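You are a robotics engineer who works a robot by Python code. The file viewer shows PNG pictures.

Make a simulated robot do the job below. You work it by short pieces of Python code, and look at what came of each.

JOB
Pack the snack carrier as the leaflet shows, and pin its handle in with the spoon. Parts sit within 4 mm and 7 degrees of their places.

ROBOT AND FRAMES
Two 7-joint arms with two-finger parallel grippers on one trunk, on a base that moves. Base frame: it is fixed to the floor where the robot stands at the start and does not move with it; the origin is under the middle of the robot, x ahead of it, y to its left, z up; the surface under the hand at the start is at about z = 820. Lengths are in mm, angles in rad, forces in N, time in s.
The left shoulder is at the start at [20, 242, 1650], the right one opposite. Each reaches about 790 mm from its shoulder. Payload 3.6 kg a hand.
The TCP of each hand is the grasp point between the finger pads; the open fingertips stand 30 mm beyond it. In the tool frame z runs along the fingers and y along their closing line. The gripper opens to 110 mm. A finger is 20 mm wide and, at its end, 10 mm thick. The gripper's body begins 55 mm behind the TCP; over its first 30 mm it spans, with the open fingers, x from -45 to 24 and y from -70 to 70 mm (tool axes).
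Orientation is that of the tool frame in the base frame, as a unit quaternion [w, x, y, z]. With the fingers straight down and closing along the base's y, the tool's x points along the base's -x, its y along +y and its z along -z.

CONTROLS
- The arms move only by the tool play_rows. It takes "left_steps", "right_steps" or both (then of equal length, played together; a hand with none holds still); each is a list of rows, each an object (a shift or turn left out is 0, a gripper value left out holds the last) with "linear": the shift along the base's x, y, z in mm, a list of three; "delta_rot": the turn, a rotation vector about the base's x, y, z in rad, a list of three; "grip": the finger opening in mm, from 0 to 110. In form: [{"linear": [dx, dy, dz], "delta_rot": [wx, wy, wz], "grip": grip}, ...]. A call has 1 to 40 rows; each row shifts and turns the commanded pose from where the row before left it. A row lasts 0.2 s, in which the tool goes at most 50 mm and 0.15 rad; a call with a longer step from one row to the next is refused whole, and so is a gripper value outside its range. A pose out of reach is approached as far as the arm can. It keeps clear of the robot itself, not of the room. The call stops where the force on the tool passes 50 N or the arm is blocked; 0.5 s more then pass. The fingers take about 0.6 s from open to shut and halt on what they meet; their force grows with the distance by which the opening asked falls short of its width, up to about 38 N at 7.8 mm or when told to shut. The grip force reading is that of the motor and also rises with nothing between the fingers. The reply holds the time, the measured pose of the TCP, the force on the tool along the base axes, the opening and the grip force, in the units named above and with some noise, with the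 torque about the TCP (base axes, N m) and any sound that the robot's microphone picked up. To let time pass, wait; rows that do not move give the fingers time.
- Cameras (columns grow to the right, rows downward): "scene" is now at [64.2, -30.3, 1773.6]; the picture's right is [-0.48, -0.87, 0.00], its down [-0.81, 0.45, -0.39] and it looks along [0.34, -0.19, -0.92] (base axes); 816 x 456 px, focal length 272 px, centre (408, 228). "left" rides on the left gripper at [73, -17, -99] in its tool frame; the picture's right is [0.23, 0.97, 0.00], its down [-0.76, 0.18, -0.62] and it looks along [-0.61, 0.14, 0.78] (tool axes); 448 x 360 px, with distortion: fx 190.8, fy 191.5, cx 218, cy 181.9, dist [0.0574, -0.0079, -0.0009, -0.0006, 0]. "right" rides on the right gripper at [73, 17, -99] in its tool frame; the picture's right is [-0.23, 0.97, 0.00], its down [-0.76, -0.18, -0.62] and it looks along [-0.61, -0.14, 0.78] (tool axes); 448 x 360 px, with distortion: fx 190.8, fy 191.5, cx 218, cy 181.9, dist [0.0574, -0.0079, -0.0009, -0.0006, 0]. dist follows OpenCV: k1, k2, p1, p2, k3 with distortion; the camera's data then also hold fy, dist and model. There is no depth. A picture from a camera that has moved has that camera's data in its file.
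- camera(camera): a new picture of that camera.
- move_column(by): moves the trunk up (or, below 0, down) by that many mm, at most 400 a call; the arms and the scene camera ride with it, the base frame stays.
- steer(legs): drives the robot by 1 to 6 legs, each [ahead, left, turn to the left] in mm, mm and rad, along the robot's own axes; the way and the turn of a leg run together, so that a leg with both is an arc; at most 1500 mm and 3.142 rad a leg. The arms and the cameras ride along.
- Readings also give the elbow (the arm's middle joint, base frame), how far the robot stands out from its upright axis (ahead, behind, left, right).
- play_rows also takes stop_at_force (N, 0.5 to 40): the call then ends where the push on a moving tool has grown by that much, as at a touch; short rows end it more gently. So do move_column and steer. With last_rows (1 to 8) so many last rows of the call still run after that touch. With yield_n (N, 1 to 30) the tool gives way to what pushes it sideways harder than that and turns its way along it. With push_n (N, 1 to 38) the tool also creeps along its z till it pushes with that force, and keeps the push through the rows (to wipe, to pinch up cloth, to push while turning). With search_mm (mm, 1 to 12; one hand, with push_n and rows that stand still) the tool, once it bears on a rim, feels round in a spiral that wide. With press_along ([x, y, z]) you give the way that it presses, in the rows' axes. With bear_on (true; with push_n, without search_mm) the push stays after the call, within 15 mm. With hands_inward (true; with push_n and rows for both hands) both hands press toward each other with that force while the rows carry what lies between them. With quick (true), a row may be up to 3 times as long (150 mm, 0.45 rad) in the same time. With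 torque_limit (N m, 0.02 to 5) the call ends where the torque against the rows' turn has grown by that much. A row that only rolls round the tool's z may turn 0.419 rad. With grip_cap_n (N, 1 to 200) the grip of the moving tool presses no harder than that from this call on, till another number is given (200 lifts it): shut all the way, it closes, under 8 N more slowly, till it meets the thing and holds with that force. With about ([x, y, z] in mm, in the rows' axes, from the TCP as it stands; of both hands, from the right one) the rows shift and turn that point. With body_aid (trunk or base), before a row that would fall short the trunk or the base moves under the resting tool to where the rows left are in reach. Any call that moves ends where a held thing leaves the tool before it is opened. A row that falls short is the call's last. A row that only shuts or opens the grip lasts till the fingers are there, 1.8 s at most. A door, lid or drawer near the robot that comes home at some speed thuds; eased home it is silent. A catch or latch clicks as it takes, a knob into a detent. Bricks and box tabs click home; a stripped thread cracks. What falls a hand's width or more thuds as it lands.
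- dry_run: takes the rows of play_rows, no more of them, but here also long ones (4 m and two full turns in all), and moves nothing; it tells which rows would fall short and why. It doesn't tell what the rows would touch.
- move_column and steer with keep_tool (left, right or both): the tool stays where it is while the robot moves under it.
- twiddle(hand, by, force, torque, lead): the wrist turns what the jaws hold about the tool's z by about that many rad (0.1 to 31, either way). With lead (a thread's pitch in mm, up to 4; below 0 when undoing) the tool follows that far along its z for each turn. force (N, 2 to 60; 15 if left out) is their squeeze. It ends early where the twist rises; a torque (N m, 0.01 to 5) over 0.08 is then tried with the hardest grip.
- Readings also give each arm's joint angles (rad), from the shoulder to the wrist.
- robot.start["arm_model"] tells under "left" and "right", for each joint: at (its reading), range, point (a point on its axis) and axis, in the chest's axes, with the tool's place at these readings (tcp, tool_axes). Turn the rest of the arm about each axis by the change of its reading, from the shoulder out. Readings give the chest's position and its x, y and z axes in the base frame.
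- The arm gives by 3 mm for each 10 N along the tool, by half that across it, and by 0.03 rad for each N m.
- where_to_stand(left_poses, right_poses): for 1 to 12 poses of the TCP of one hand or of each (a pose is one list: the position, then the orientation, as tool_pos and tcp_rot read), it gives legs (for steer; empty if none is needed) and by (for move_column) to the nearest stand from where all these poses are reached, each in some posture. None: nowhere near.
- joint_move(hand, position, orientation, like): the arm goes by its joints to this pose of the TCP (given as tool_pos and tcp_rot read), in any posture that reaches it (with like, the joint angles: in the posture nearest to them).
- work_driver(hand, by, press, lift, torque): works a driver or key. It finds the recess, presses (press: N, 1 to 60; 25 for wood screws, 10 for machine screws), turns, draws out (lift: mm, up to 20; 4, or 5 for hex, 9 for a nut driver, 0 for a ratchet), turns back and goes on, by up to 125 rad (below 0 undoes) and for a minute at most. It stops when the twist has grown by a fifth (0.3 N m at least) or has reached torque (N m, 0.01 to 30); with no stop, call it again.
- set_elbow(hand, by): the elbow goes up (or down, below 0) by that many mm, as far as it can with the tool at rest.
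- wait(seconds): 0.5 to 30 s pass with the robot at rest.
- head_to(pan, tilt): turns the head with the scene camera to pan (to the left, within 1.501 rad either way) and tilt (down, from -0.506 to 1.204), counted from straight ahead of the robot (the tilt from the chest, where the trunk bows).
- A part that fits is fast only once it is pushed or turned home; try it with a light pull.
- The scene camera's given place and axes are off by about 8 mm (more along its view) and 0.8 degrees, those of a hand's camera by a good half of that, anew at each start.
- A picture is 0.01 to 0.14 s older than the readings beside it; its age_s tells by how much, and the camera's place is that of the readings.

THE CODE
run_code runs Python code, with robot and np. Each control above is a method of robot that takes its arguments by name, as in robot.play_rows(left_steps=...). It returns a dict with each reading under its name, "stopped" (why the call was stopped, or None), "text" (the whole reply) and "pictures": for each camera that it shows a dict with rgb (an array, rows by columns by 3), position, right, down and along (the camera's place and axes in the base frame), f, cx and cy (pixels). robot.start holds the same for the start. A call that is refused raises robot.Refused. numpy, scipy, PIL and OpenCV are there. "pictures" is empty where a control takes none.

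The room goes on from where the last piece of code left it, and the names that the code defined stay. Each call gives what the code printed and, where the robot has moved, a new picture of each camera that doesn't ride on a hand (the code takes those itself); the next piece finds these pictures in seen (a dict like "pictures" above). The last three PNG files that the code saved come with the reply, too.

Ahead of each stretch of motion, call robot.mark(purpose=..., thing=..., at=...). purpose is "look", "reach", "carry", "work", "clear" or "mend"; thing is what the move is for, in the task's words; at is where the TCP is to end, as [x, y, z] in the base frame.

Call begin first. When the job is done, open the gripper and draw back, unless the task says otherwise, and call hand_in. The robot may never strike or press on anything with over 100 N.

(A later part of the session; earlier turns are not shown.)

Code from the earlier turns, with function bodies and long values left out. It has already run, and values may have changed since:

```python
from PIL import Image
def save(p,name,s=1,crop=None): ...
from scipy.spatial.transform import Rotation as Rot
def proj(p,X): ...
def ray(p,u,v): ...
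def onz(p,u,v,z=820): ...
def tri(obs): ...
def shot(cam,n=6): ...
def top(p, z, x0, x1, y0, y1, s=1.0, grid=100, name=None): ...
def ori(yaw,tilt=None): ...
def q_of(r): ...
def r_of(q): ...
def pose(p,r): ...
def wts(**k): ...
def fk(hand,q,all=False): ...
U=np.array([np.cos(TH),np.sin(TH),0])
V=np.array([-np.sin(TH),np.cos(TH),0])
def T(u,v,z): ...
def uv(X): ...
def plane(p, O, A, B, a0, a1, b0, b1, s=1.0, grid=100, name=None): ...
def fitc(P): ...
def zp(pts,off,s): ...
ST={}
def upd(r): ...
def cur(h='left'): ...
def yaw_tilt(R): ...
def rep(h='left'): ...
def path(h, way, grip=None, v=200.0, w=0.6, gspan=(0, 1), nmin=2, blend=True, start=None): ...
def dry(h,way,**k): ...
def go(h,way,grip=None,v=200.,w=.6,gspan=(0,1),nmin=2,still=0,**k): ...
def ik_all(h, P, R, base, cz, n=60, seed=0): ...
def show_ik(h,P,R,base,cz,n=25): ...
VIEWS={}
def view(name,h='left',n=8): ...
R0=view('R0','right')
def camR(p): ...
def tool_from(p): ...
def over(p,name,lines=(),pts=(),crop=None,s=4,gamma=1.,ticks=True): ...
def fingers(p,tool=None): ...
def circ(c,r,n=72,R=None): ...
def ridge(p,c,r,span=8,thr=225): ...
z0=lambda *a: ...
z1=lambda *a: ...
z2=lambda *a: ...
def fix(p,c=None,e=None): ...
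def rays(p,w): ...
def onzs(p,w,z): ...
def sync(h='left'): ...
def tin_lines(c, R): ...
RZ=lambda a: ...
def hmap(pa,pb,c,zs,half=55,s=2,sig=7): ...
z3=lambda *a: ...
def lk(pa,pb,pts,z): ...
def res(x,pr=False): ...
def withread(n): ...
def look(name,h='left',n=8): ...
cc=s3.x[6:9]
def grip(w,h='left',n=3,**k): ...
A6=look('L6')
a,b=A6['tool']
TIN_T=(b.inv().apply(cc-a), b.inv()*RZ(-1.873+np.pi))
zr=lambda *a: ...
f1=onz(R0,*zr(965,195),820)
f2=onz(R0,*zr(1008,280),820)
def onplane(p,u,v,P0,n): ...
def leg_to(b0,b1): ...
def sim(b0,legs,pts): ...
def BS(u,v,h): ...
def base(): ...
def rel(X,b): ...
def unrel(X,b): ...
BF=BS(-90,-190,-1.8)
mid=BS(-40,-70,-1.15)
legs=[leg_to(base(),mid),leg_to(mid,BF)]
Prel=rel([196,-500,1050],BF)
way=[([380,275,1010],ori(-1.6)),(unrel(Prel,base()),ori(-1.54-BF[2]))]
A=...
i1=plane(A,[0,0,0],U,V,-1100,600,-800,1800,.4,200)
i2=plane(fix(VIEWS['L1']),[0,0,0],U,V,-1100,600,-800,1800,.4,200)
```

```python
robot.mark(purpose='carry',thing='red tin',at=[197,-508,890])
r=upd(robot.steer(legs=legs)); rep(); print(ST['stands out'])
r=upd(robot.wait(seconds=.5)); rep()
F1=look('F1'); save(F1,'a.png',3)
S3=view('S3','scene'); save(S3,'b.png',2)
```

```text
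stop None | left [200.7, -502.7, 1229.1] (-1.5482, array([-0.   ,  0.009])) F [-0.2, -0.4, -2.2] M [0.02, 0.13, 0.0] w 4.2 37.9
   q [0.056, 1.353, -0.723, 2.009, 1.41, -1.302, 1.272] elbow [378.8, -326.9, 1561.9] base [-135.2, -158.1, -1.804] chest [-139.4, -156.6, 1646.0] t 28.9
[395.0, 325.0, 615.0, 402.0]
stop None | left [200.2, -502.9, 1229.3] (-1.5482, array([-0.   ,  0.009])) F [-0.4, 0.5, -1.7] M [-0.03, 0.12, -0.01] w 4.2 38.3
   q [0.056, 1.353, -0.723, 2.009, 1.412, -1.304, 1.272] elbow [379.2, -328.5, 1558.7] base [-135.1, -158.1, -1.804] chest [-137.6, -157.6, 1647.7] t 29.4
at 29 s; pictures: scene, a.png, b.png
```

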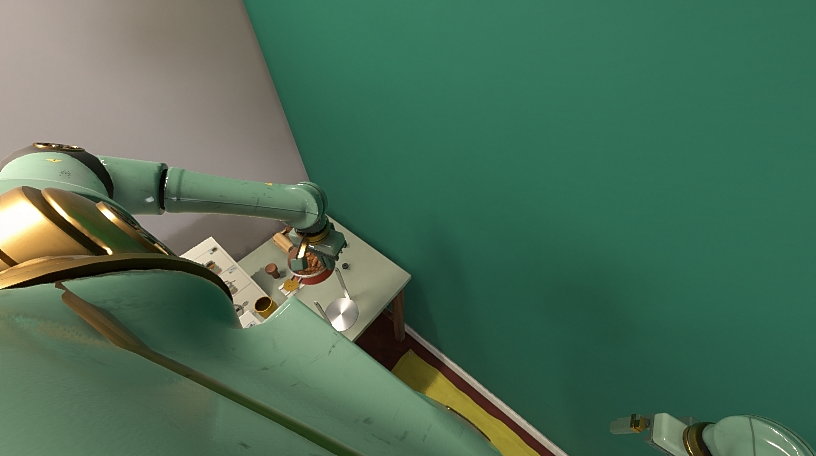

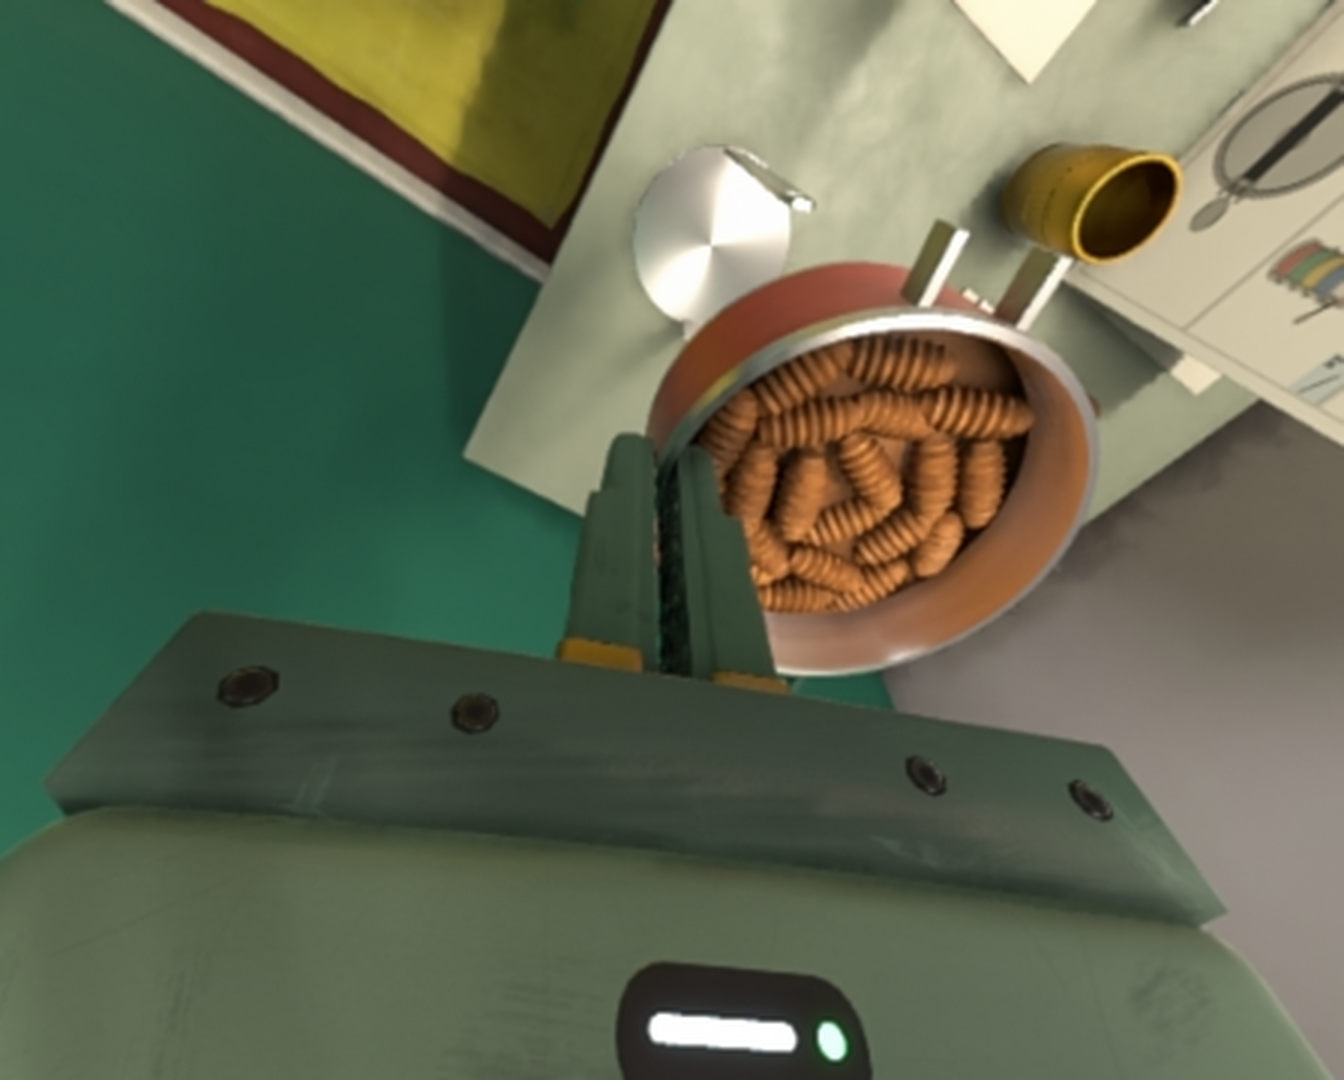

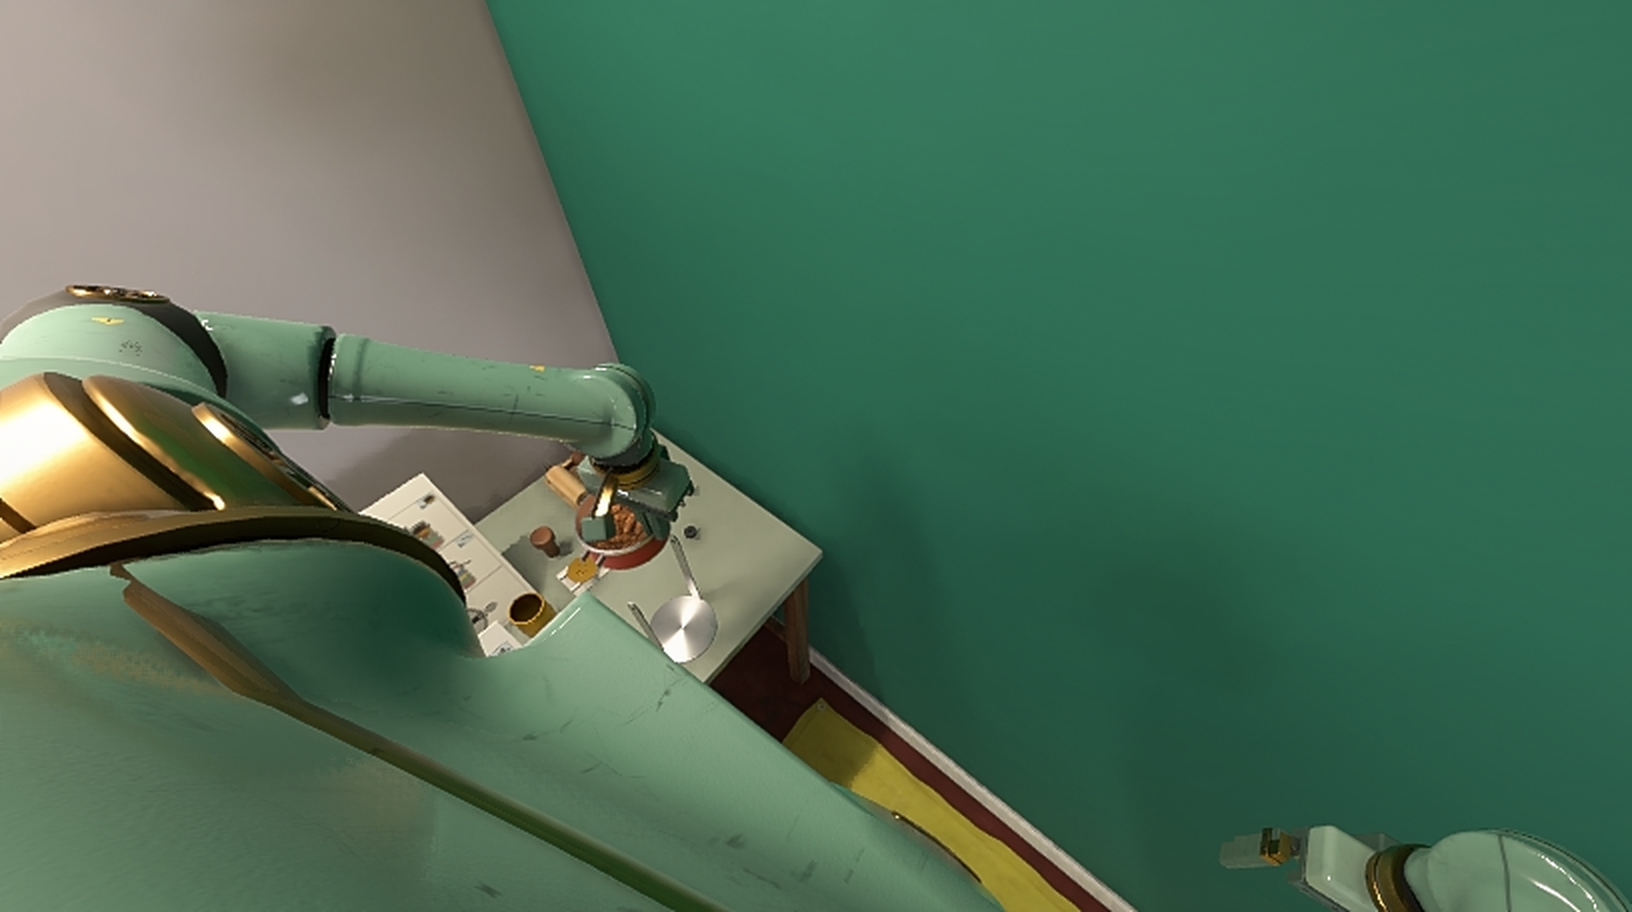

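```python
EX=np.array([1.,0,0]); EY=np.array([0,1.,0])
def frame_lines(c,yaw,ri=56.5,ro=60.,w=8.3,H=232,full=True):
    R=RZ(yaw); c=np.array([c[0],c[1],820.]); L=[circ(c+[0,0,3],61.5)] if full else []
    for s in(-1,1):
        for r_ in(ri,ro):
            L.append(c+R.apply([[-w,s*r_,3],[-w,s*r_,H-8],[-3.6,s*r_,H],[3.6,s*r_,H],[w,s*r_,H-8],[w,s*r_,3]]))
    return L
over(F1,'a.png',crop=(200,35,290,125),s=14)
over(F1,'b.png',frame_lines([249.3,-506.1],0.03),crop=(200,35,290,125),s=10)
over(S3,'c.png',frame_lines([249.3,-506.1],0.03),crop=(300,255,380,340),s=12)
```

```text
at 29 s; pictures: a.png, b.png, c.png
```

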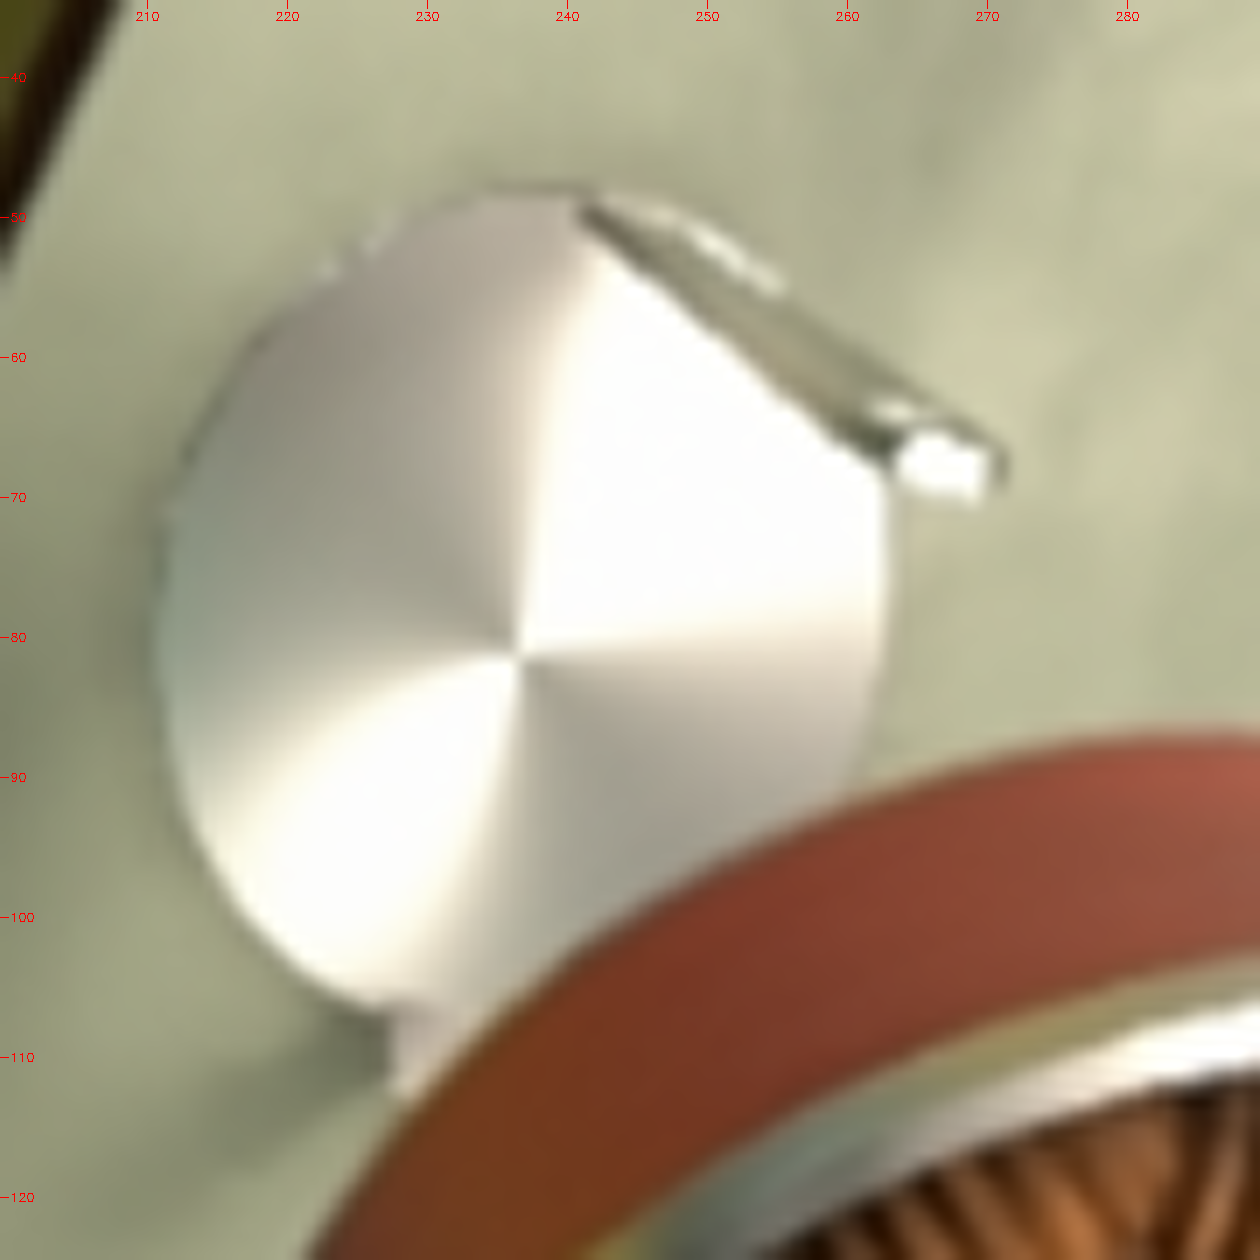

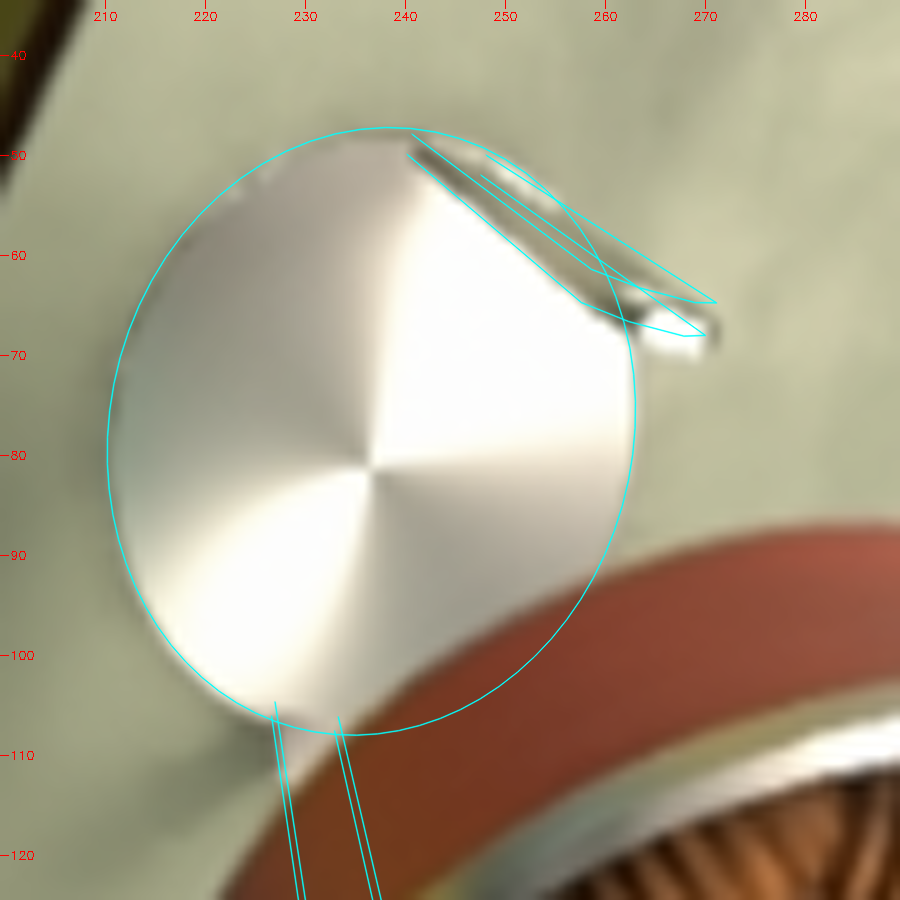

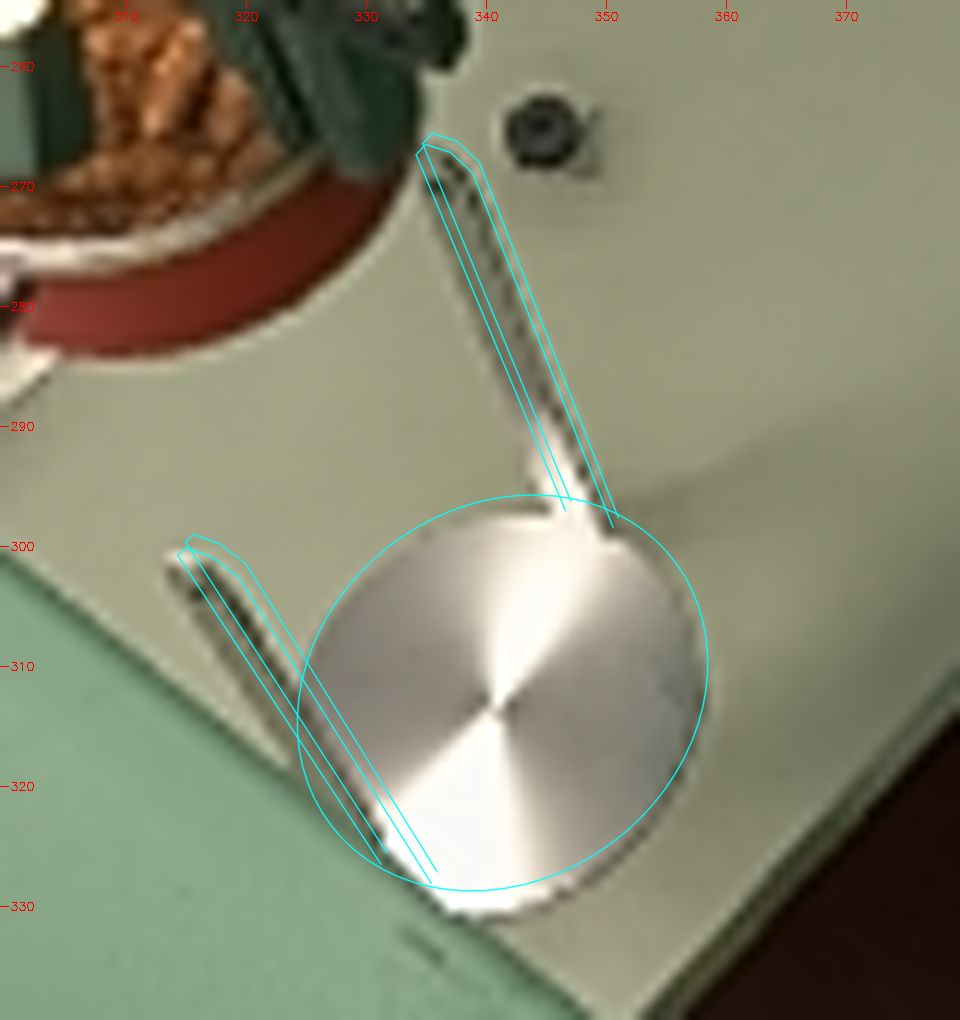

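```python
zf=lambda *a: zp([a],(200,35),14)[0]
C1=onz(F1,*zf(520,657),823); n1=onz(F1,*zf(578,213),823); n2=onz(F1,*zf(390,1001),823); t1=onz(F1,*zf(940,466),1052)
print(C1,n1,n2,t1,'yaw feet',np.arctan2(-(n1-n2)[0],(n1-n2)[1]),'top',np.arctan2(-(t1-C1)[0],(t1-C1)[1]))
zs=lambda *a: zp([a],(300,255),12)[0]
a=onz(S3,*zs(181,556),1052); b=onz(S3,*zs(430,155),1052); print(a,b,np.arctan2(-(a-b)[0],(a-b)[1]))
a=onz(R0,*zr(1008,280),820); b=onz(R0,*zr(585,417),824); print(np.arctan2(-(a-b)[0],(a-b)[1]))
r=upd(robot.move_column(by=-88)); rep()
r=upd(robot.wait(seconds=.5)); rep()
F2=look('F2'); over(F2,'a.png',crop=(200,45,330,140),s=10)
over(F2,'b.png',frame_lines(C1,0.03),crop=(200,45,330,140),s=10)
```

```text
[ 250.404 -507.851  823.   ] [ 240.485 -449.252  823.   ] [ 244.587 -565.751  823.   ] [ 249.634 -449.591 1052.   ] yaw feet 0.035194922146014676 top 0.013203801839358813
[ 250.828 -443.777 1052.   ] [ 251.742 -560.065 1052.   ] 0.00785942760985143
0.030115143381854514
stop None | left [199.0, -501.7, 1140.0] (-1.5482, array([-0.   ,  0.009])) F [-0.3, 0.6, -1.1] M [0.01, 0.14, 0.01] w 4.2 37.8
   q [0.122, 1.372, -0.801, 2.012, 1.408, -1.276, 1.278] elbow [380.5, -330.5, 1479.7] base [-135.1, -158.1, -1.804] chest [-140.2, -159.1, 1558.6] t 31.0
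stop None | left [199.0, -501.6, 1139.5] (-1.5482, array([-0.   ,  0.009])) F [0.4, 0.4, -2.2] M [0.02, 0.06, 0.01] w 4.2 38.1
   q [0.122, 1.37, -0.801, 2.012, 1.408, -1.276, 1.278] elbow [377.2, -332.1, 1479.4] base [-135.1, -158.0, -1.804] chest [-140.2, -159.2, 1558.5] t 31.6
at 32 s; pictures: scene, a.png, b.png
```

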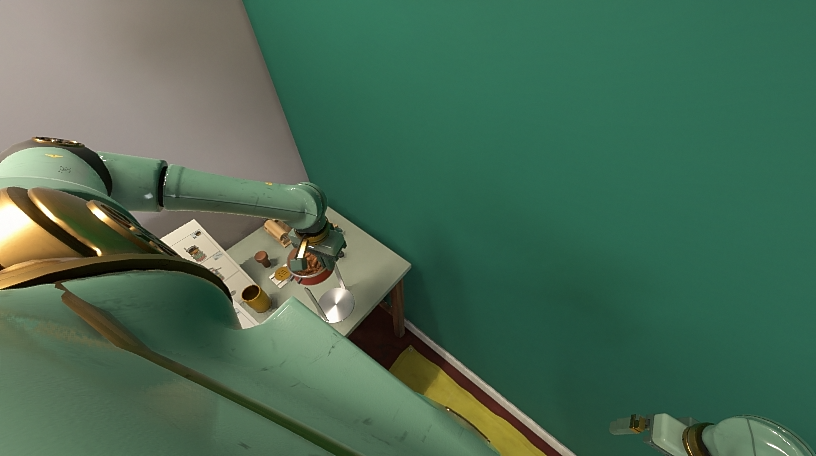

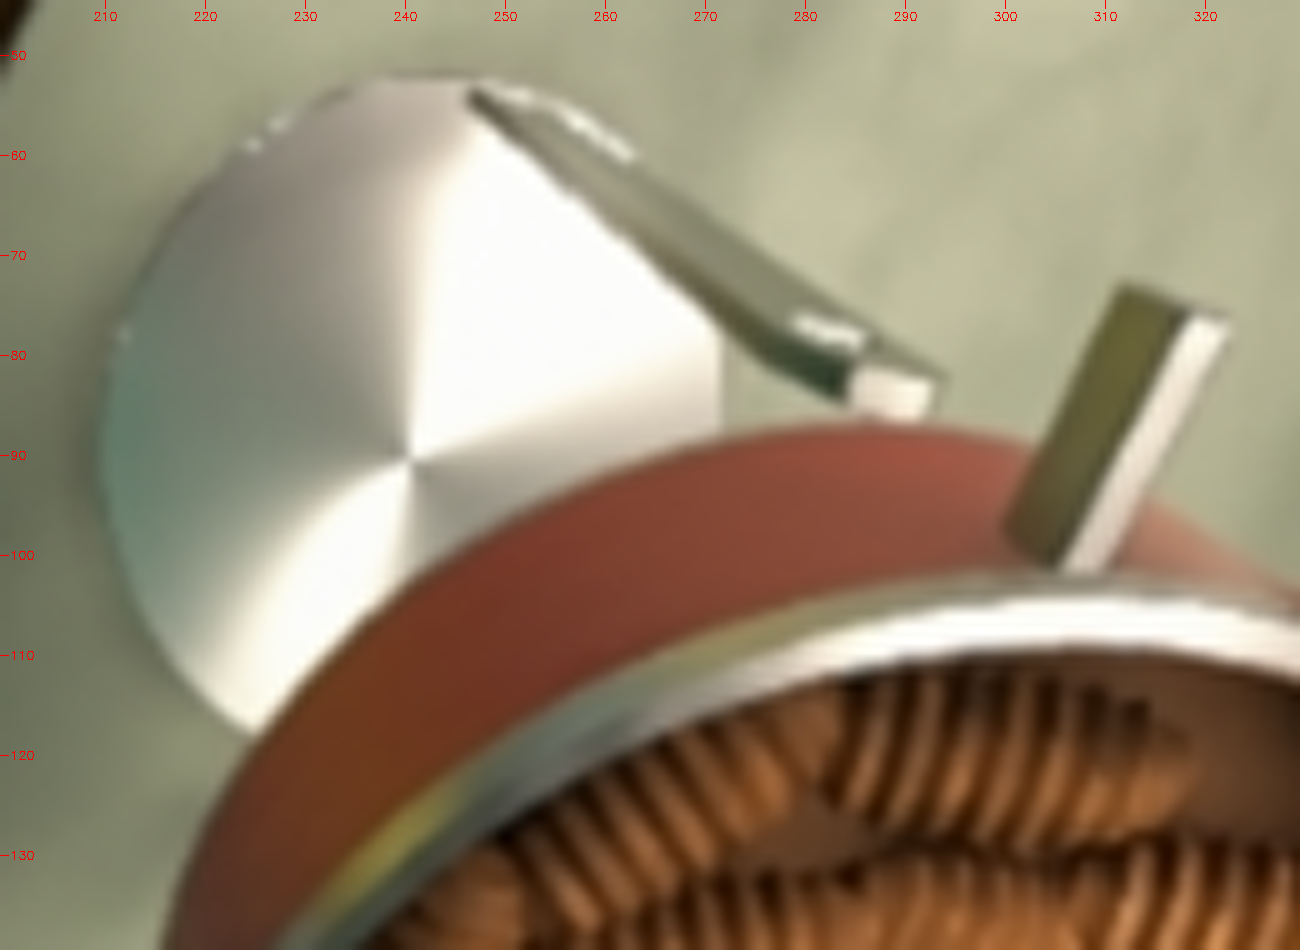

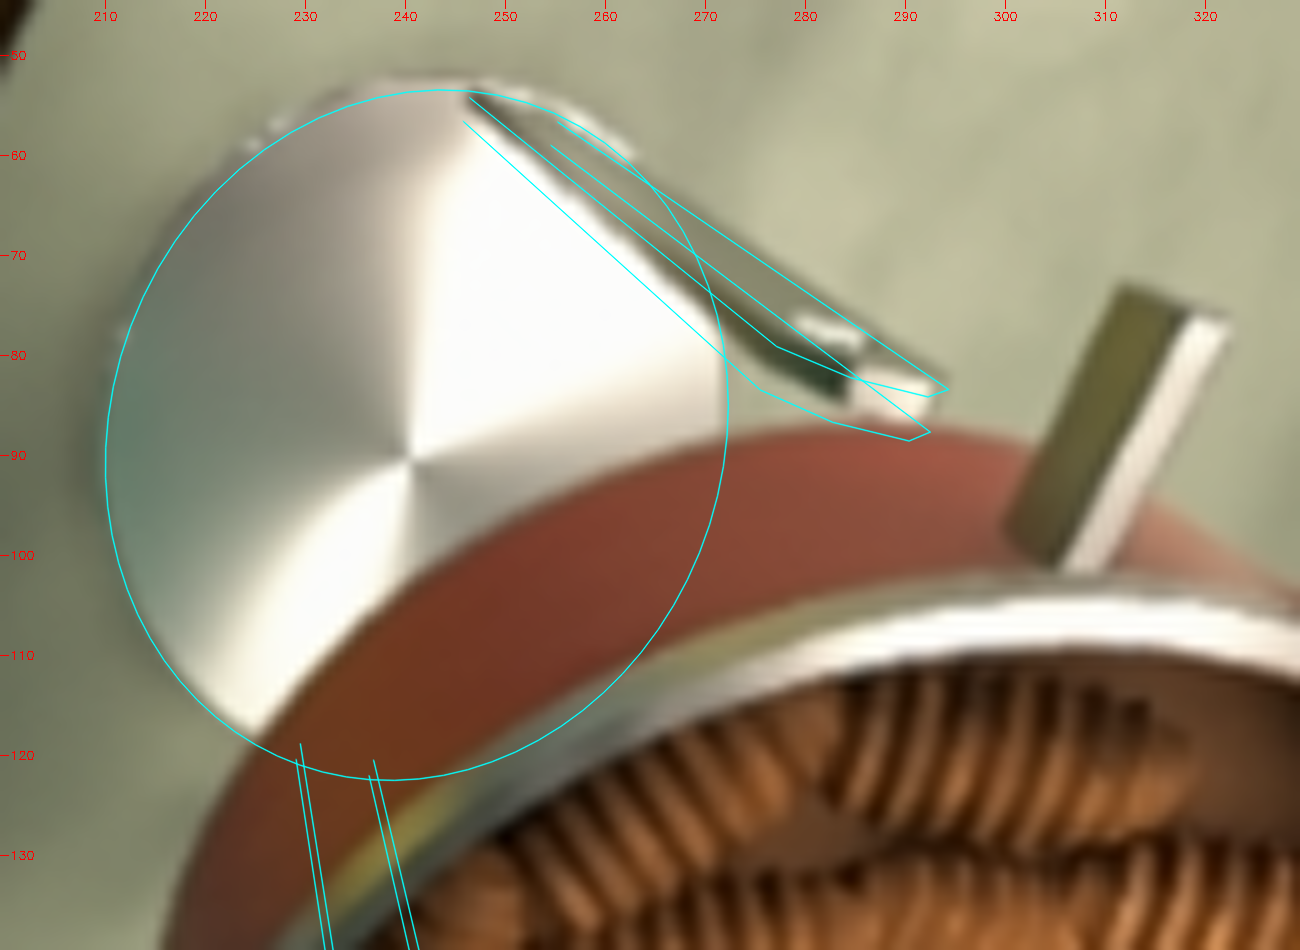

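```python
zg=lambda *a: zp([a],(200,45),10)[0]
C2=onz(F2,*zg(410,461),823); t2=onz(F2,*zg(891,394),1052); n=onz(F2,*zg(467,99),823)
print(C2,t2,n,tri([(F1,*zf(940,466)),(F2,*zg(891,394)),(R0,*zr(345,320))]))
FY=0.03; Ct=t2-RZ(FY).apply([0,60,0]); print(Ct)
def place_pose(c,z,yaw=None,TT=None,flip=False):
    TT=TT or TIN_T; Rt=RZ((FY if yaw is None else yaw)+(np.pi/2 if not flip else -np.pi/2)); R=Rt*TT[1].inv()
    return np.array([c[0],c[1],z])-R.apply(TT[0]),R
def held(p,TT=None):
    TT=TT or TIN_T; a,b=p['tool']; return a+b.apply(TT[0]),b*TT[1]
FC=(Ct[:2]*.6+C2[:2]*.2+C1[:2]*.2); print(FC)
P1,Rp=place_pose(FC,1108); P2,_=place_pose(FC,1069); print(P1,yaw_tilt(Rp))
go('left',[(P1,Rp)],v=40)
go('left',[(P2,Rp)],v=25,stop_at_force=4,still=2)
F3=look('F3'); print(held(F3)[0])
over(F3,'a.png',crop=(200,45,380,140),s=8)
over(F3,'b.png',frame_lines(FC,FY,58,62)+tin_lines(*held(F3)),crop=(190,45,390,245),s=6)
```

```text
[ 249.094 -506.02   823.   ] [ 249.046 -448.331 1052.   ] [ 240.067 -448.463  823.   ] (array([ 248.962, -448.964, 1053.778]), [array([ 0. , -0.5]), array([0.2, 1.2]), array([ 0.2, -0.6])])
[ 250.846 -508.304 1052.   ]
[ 250.407 -507.756]
[ 197.069 -507.904 1127.863] (-1.5424, array([ 0.001, -0.003]))
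stop None | left [198.6, -508.7, 1128.4] (-1.5397, array([-0.003, -0.009])) F [-0.7, 0.1, -1.6] M [-0.01, 0.13, 0.01] w 4.2 37.9
   q [0.122, 1.33, -0.805, 1.972, 1.374, -1.267, 1.274] elbow [374.1, -331.7, 1467.7] base [-135.1, -158.0, -1.804] chest [-140.1, -159.1, 1558.5] t 32.9
   >> left joints allow a turn about the tool's z of: [4.189, -1.745]
stop None | left [196.3, -507.2, 1089.4] (-1.5453, array([0.008, 0.003])) F [0.2, 1.0, -1.8] M [0.01, 0.09, 0.0] w 4.2 38.4
   q [0.115, 1.223, -0.833, 1.859, 1.3, -1.248, 1.229] elbow [360.6, -332.9, 1433.1] base [-135.1, -158.0, -1.804] chest [-140.2, -159.2, 1558.5] t 35.6
   >> left joints allow a turn about the tool's z of: [4.189, -1.745]
[ 249.795 -507.096 1069.962]
at 36 s; pictures: scene, a.png, b.png
```

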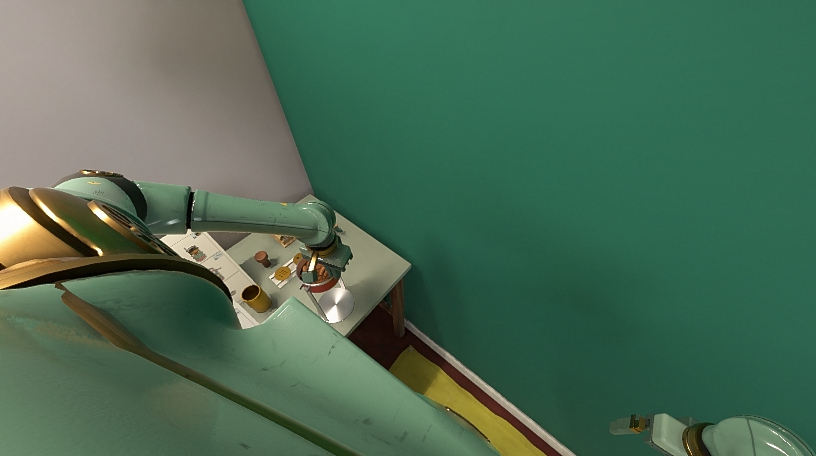

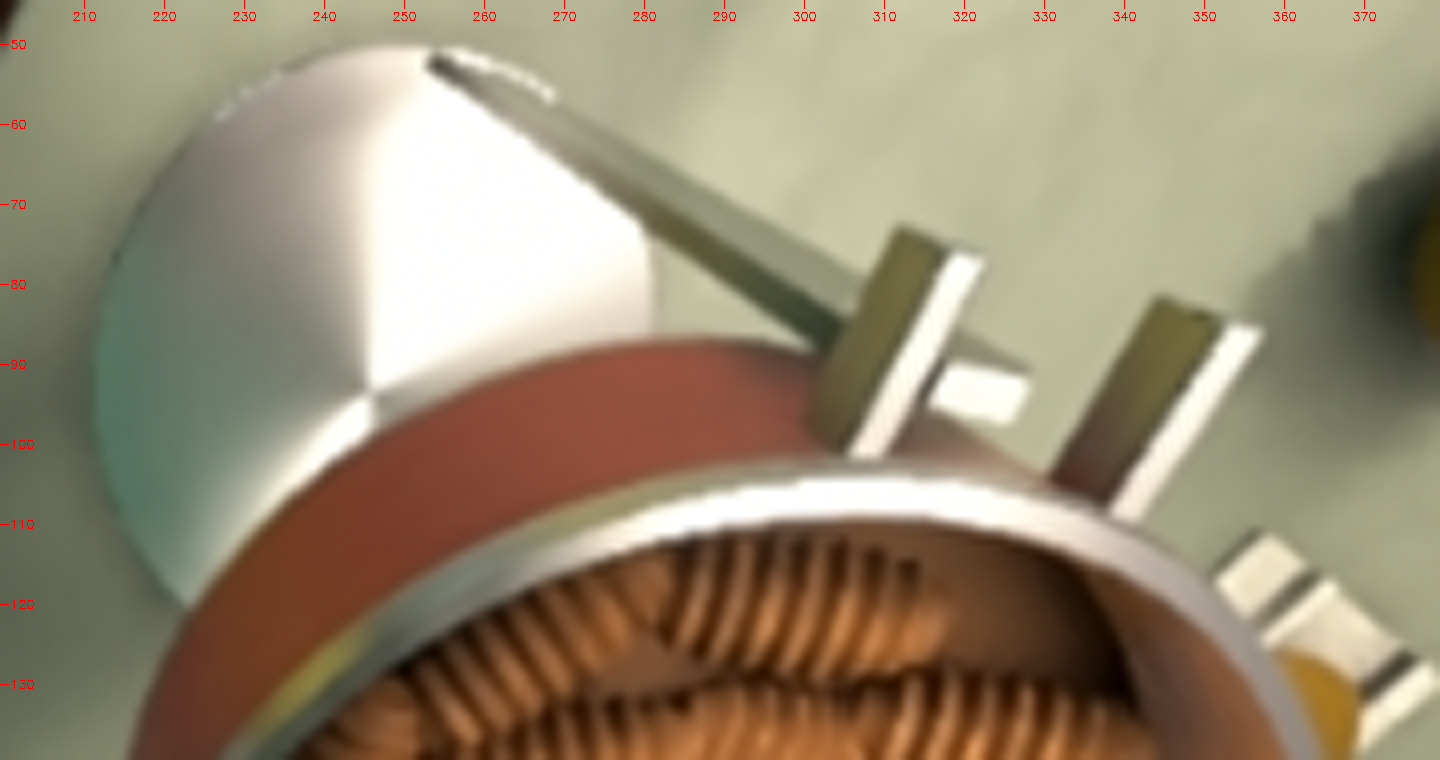

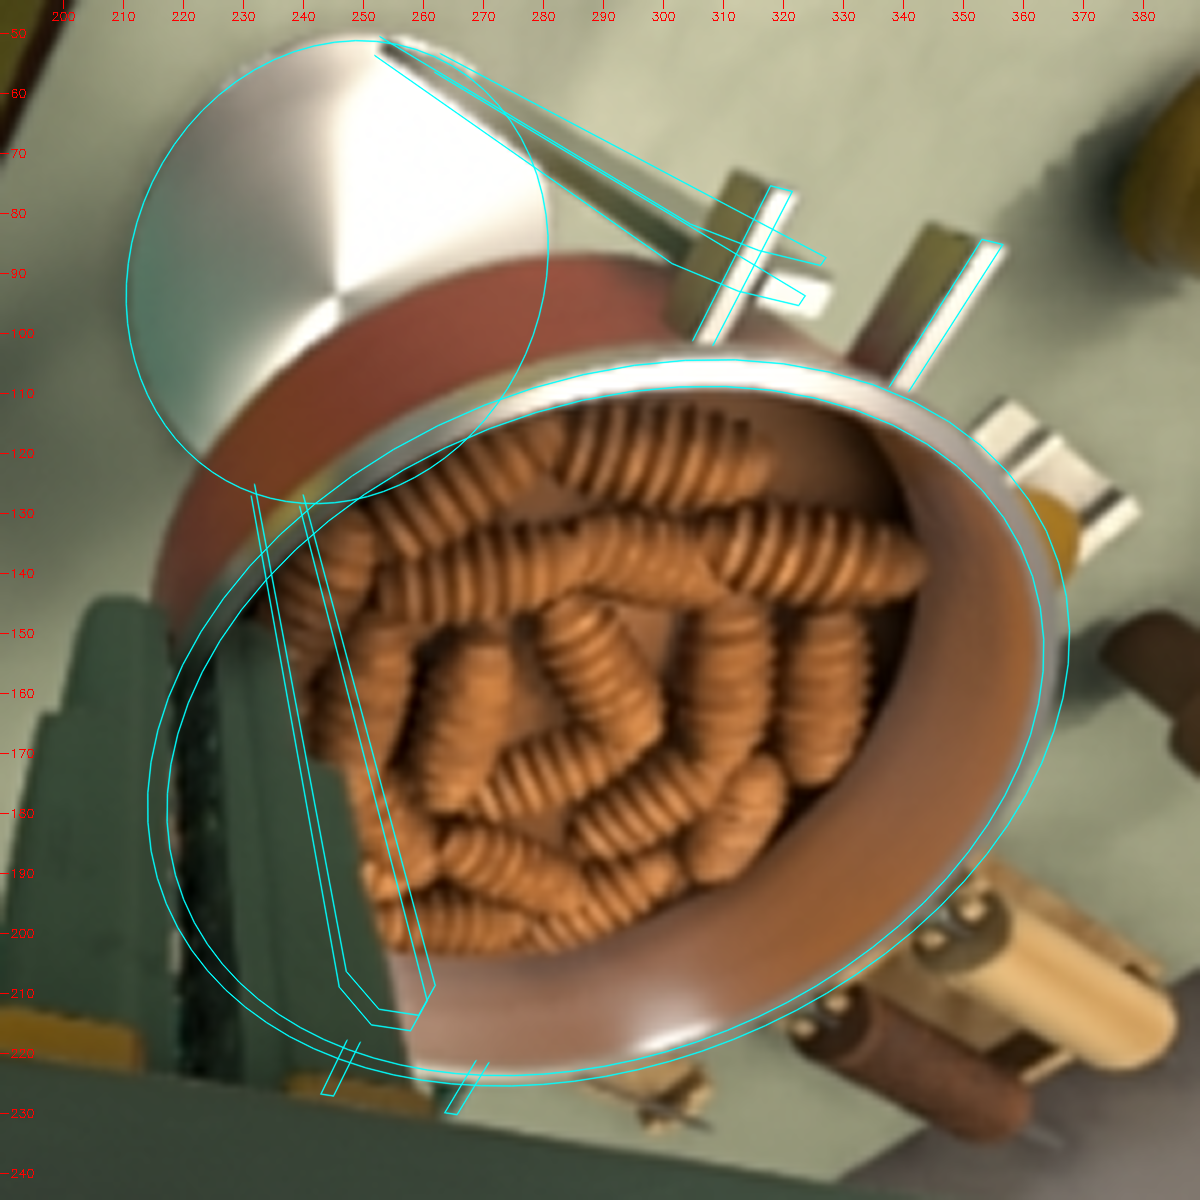

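```python
def by(d,h='left',rot=None,**k):
    p,R=cur(h); return go(h,[(p+d,None if rot is None else Rot.from_rotvec(rot)*R)],**k)
by([0.6,-0.8,-85],rot=[0,0.003,0],v=24,stop_at_force=4,still=2)
F4=look('F4'); print(held(F4)[0])
over(F4,'a.png',frame_lines(FC,FY,58,62,H=234)+tin_lines(*held(F4)),crop=(170,0,448,260),s=5)
S4=view('S4','scene'); over(S4,'b.png',crop=(260,200,400,340),s=8)
```

```text
stop None | left [196.2, -508.5, 1003.4] (-1.5453, array([0.001, 0.001])) F [0.3, 0.4, -1.9] M [0.0, 0.07, 0.0] w 4.2 38.2
   q [0.108, 1.012, -0.871, 1.557, 1.176, -1.114, 1.066] elbow [329.2, -328.1, 1375.3] base [-135.1, -158.0, -1.804] chest [-140.1, -159.2, 1558.5] t 40.5
   >> left joints allow a turn about the tool's z of: [4.189, -2.793]
[ 249.557 -508.426  983.585]
at 40 s; pictures: scene, a.png, b.png
```

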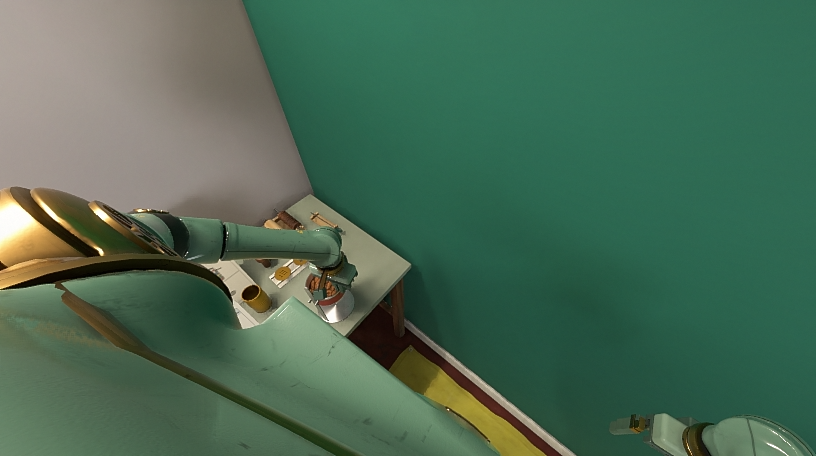

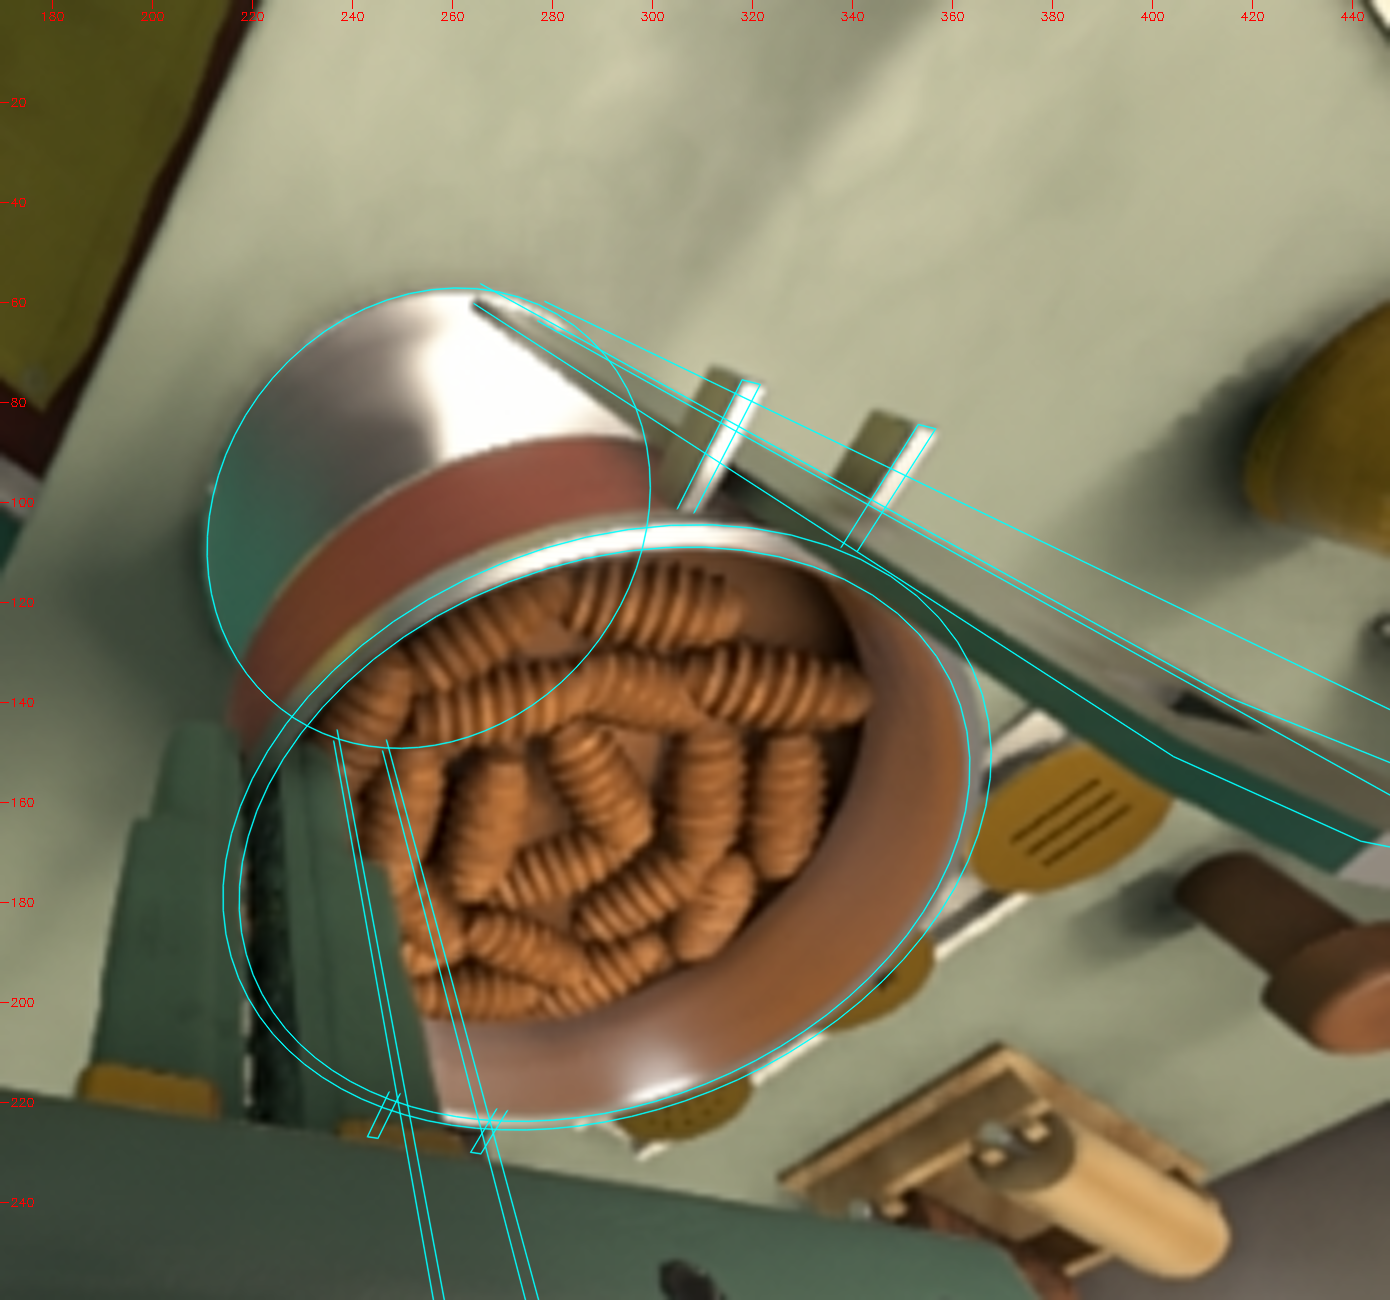

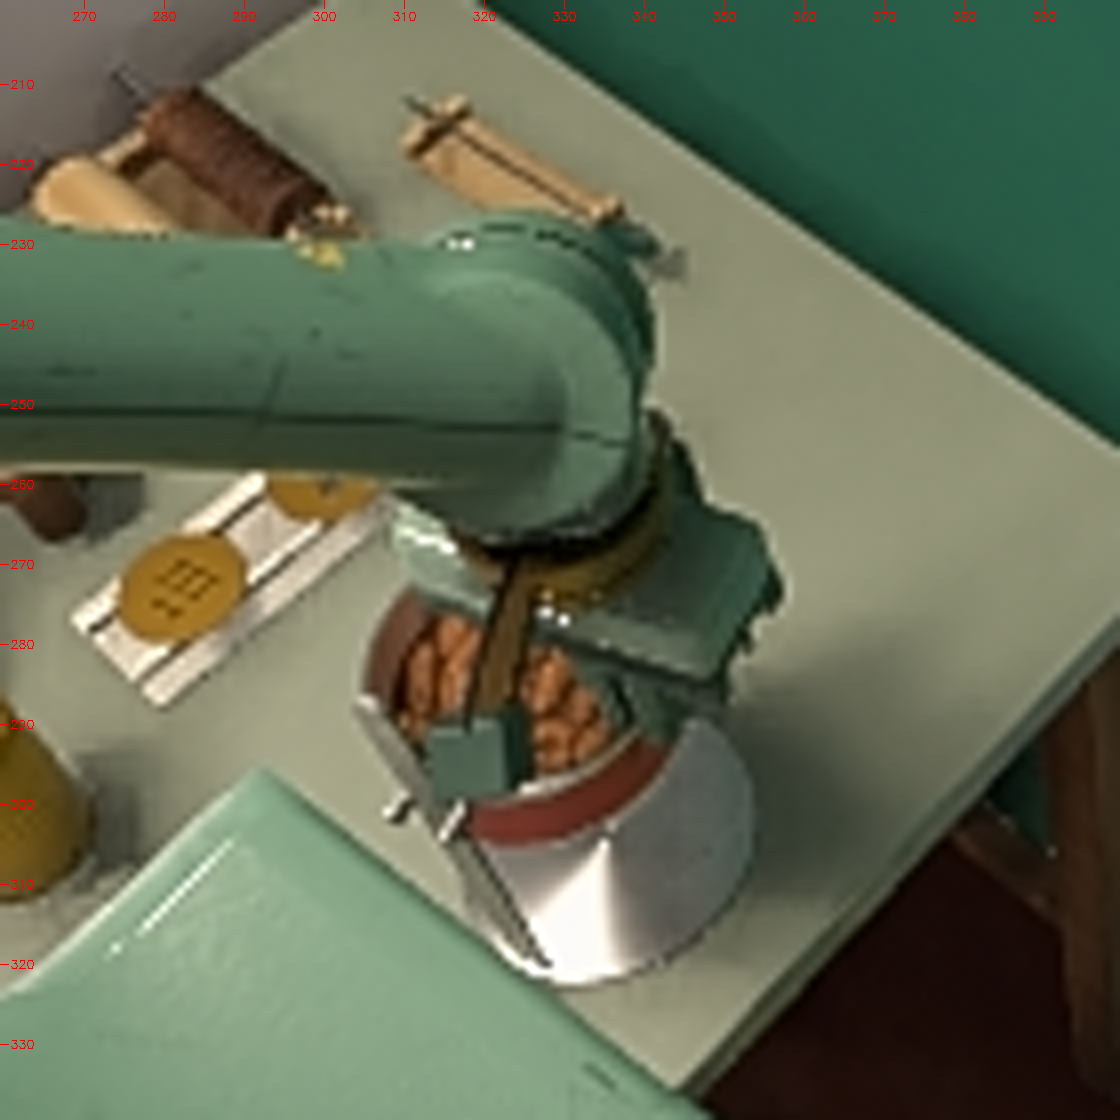

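```python
zh=lambda *a: zp([a],(170,0),5)[0]
print('cam',F4['position'],'foot',onz(F4,*zh(472,306),823))
for w in[(600,405),(1000,690),(1150,785)]: print('inner',onplane(F4,*zh(*w),[240.3,0,0],EX))
for w in[(800,515),(1000,645),(1200,755)]: print('outer',onplane(F4,*zh(*w),[240.2,0,0],EX))
for w in[(1000,560),(1300,705)]: print('outer+',onplane(F4,*zh(*w),[256.8,0,0],EX))
zi=lambda *a: zp([a],(200,45),8)[0]
print(onz(F3,*zi(372,397),823),onz(F3,*zi(426,66),823),onz(F3,*zi(980,394),1052),onz(F3,*zi(980,394),1054))
for w in[(700,255),(800,335)]: print('inner',onplane(F3,*zi(*w),[240.3,0,0],EX))
print(np.array(lk(F3,F4,[[470,-515,835],[555,-555,825]],0)))
Image.fromarray(np.hstack([plane(p,[0,0,823],EX,EY,150,350,-600,-400,2.5,20) for p in(F2,F3,F4)])).save('a.png')
```

```text
cam [ 175.533 -434.923 1100.547] foot [ 240.302 -450.669  823.   ]
inner [ 240.3   -451.781  930.003]
inner [ 240.3   -452.25  1031.831]
inner [ 240.3   -451.959 1046.361]
outer [ 240.2   -449.599  995.981]
outer [ 240.2   -449.824 1029.064]
outer [ 240.2   -449.224 1047.371]
outer+ [ 256.8   -447.812 1003.667]
outer+ [ 256.8   -447.375 1036.331]
[ 251.532 -506.671  823.   ] [ 241.303 -448.613  823.   ] [ 251.339 -448.901 1052.   ] [ 250.203 -448.676 1054.   ]
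inner [ 240.3   -448.879 1009.005]
inner [ 240.3   -449.703 1039.854]
[[ 5.   -5.   -0.15]
 [-5.   -3.75  0.97]]
at 40 s; pictures: a.png
```

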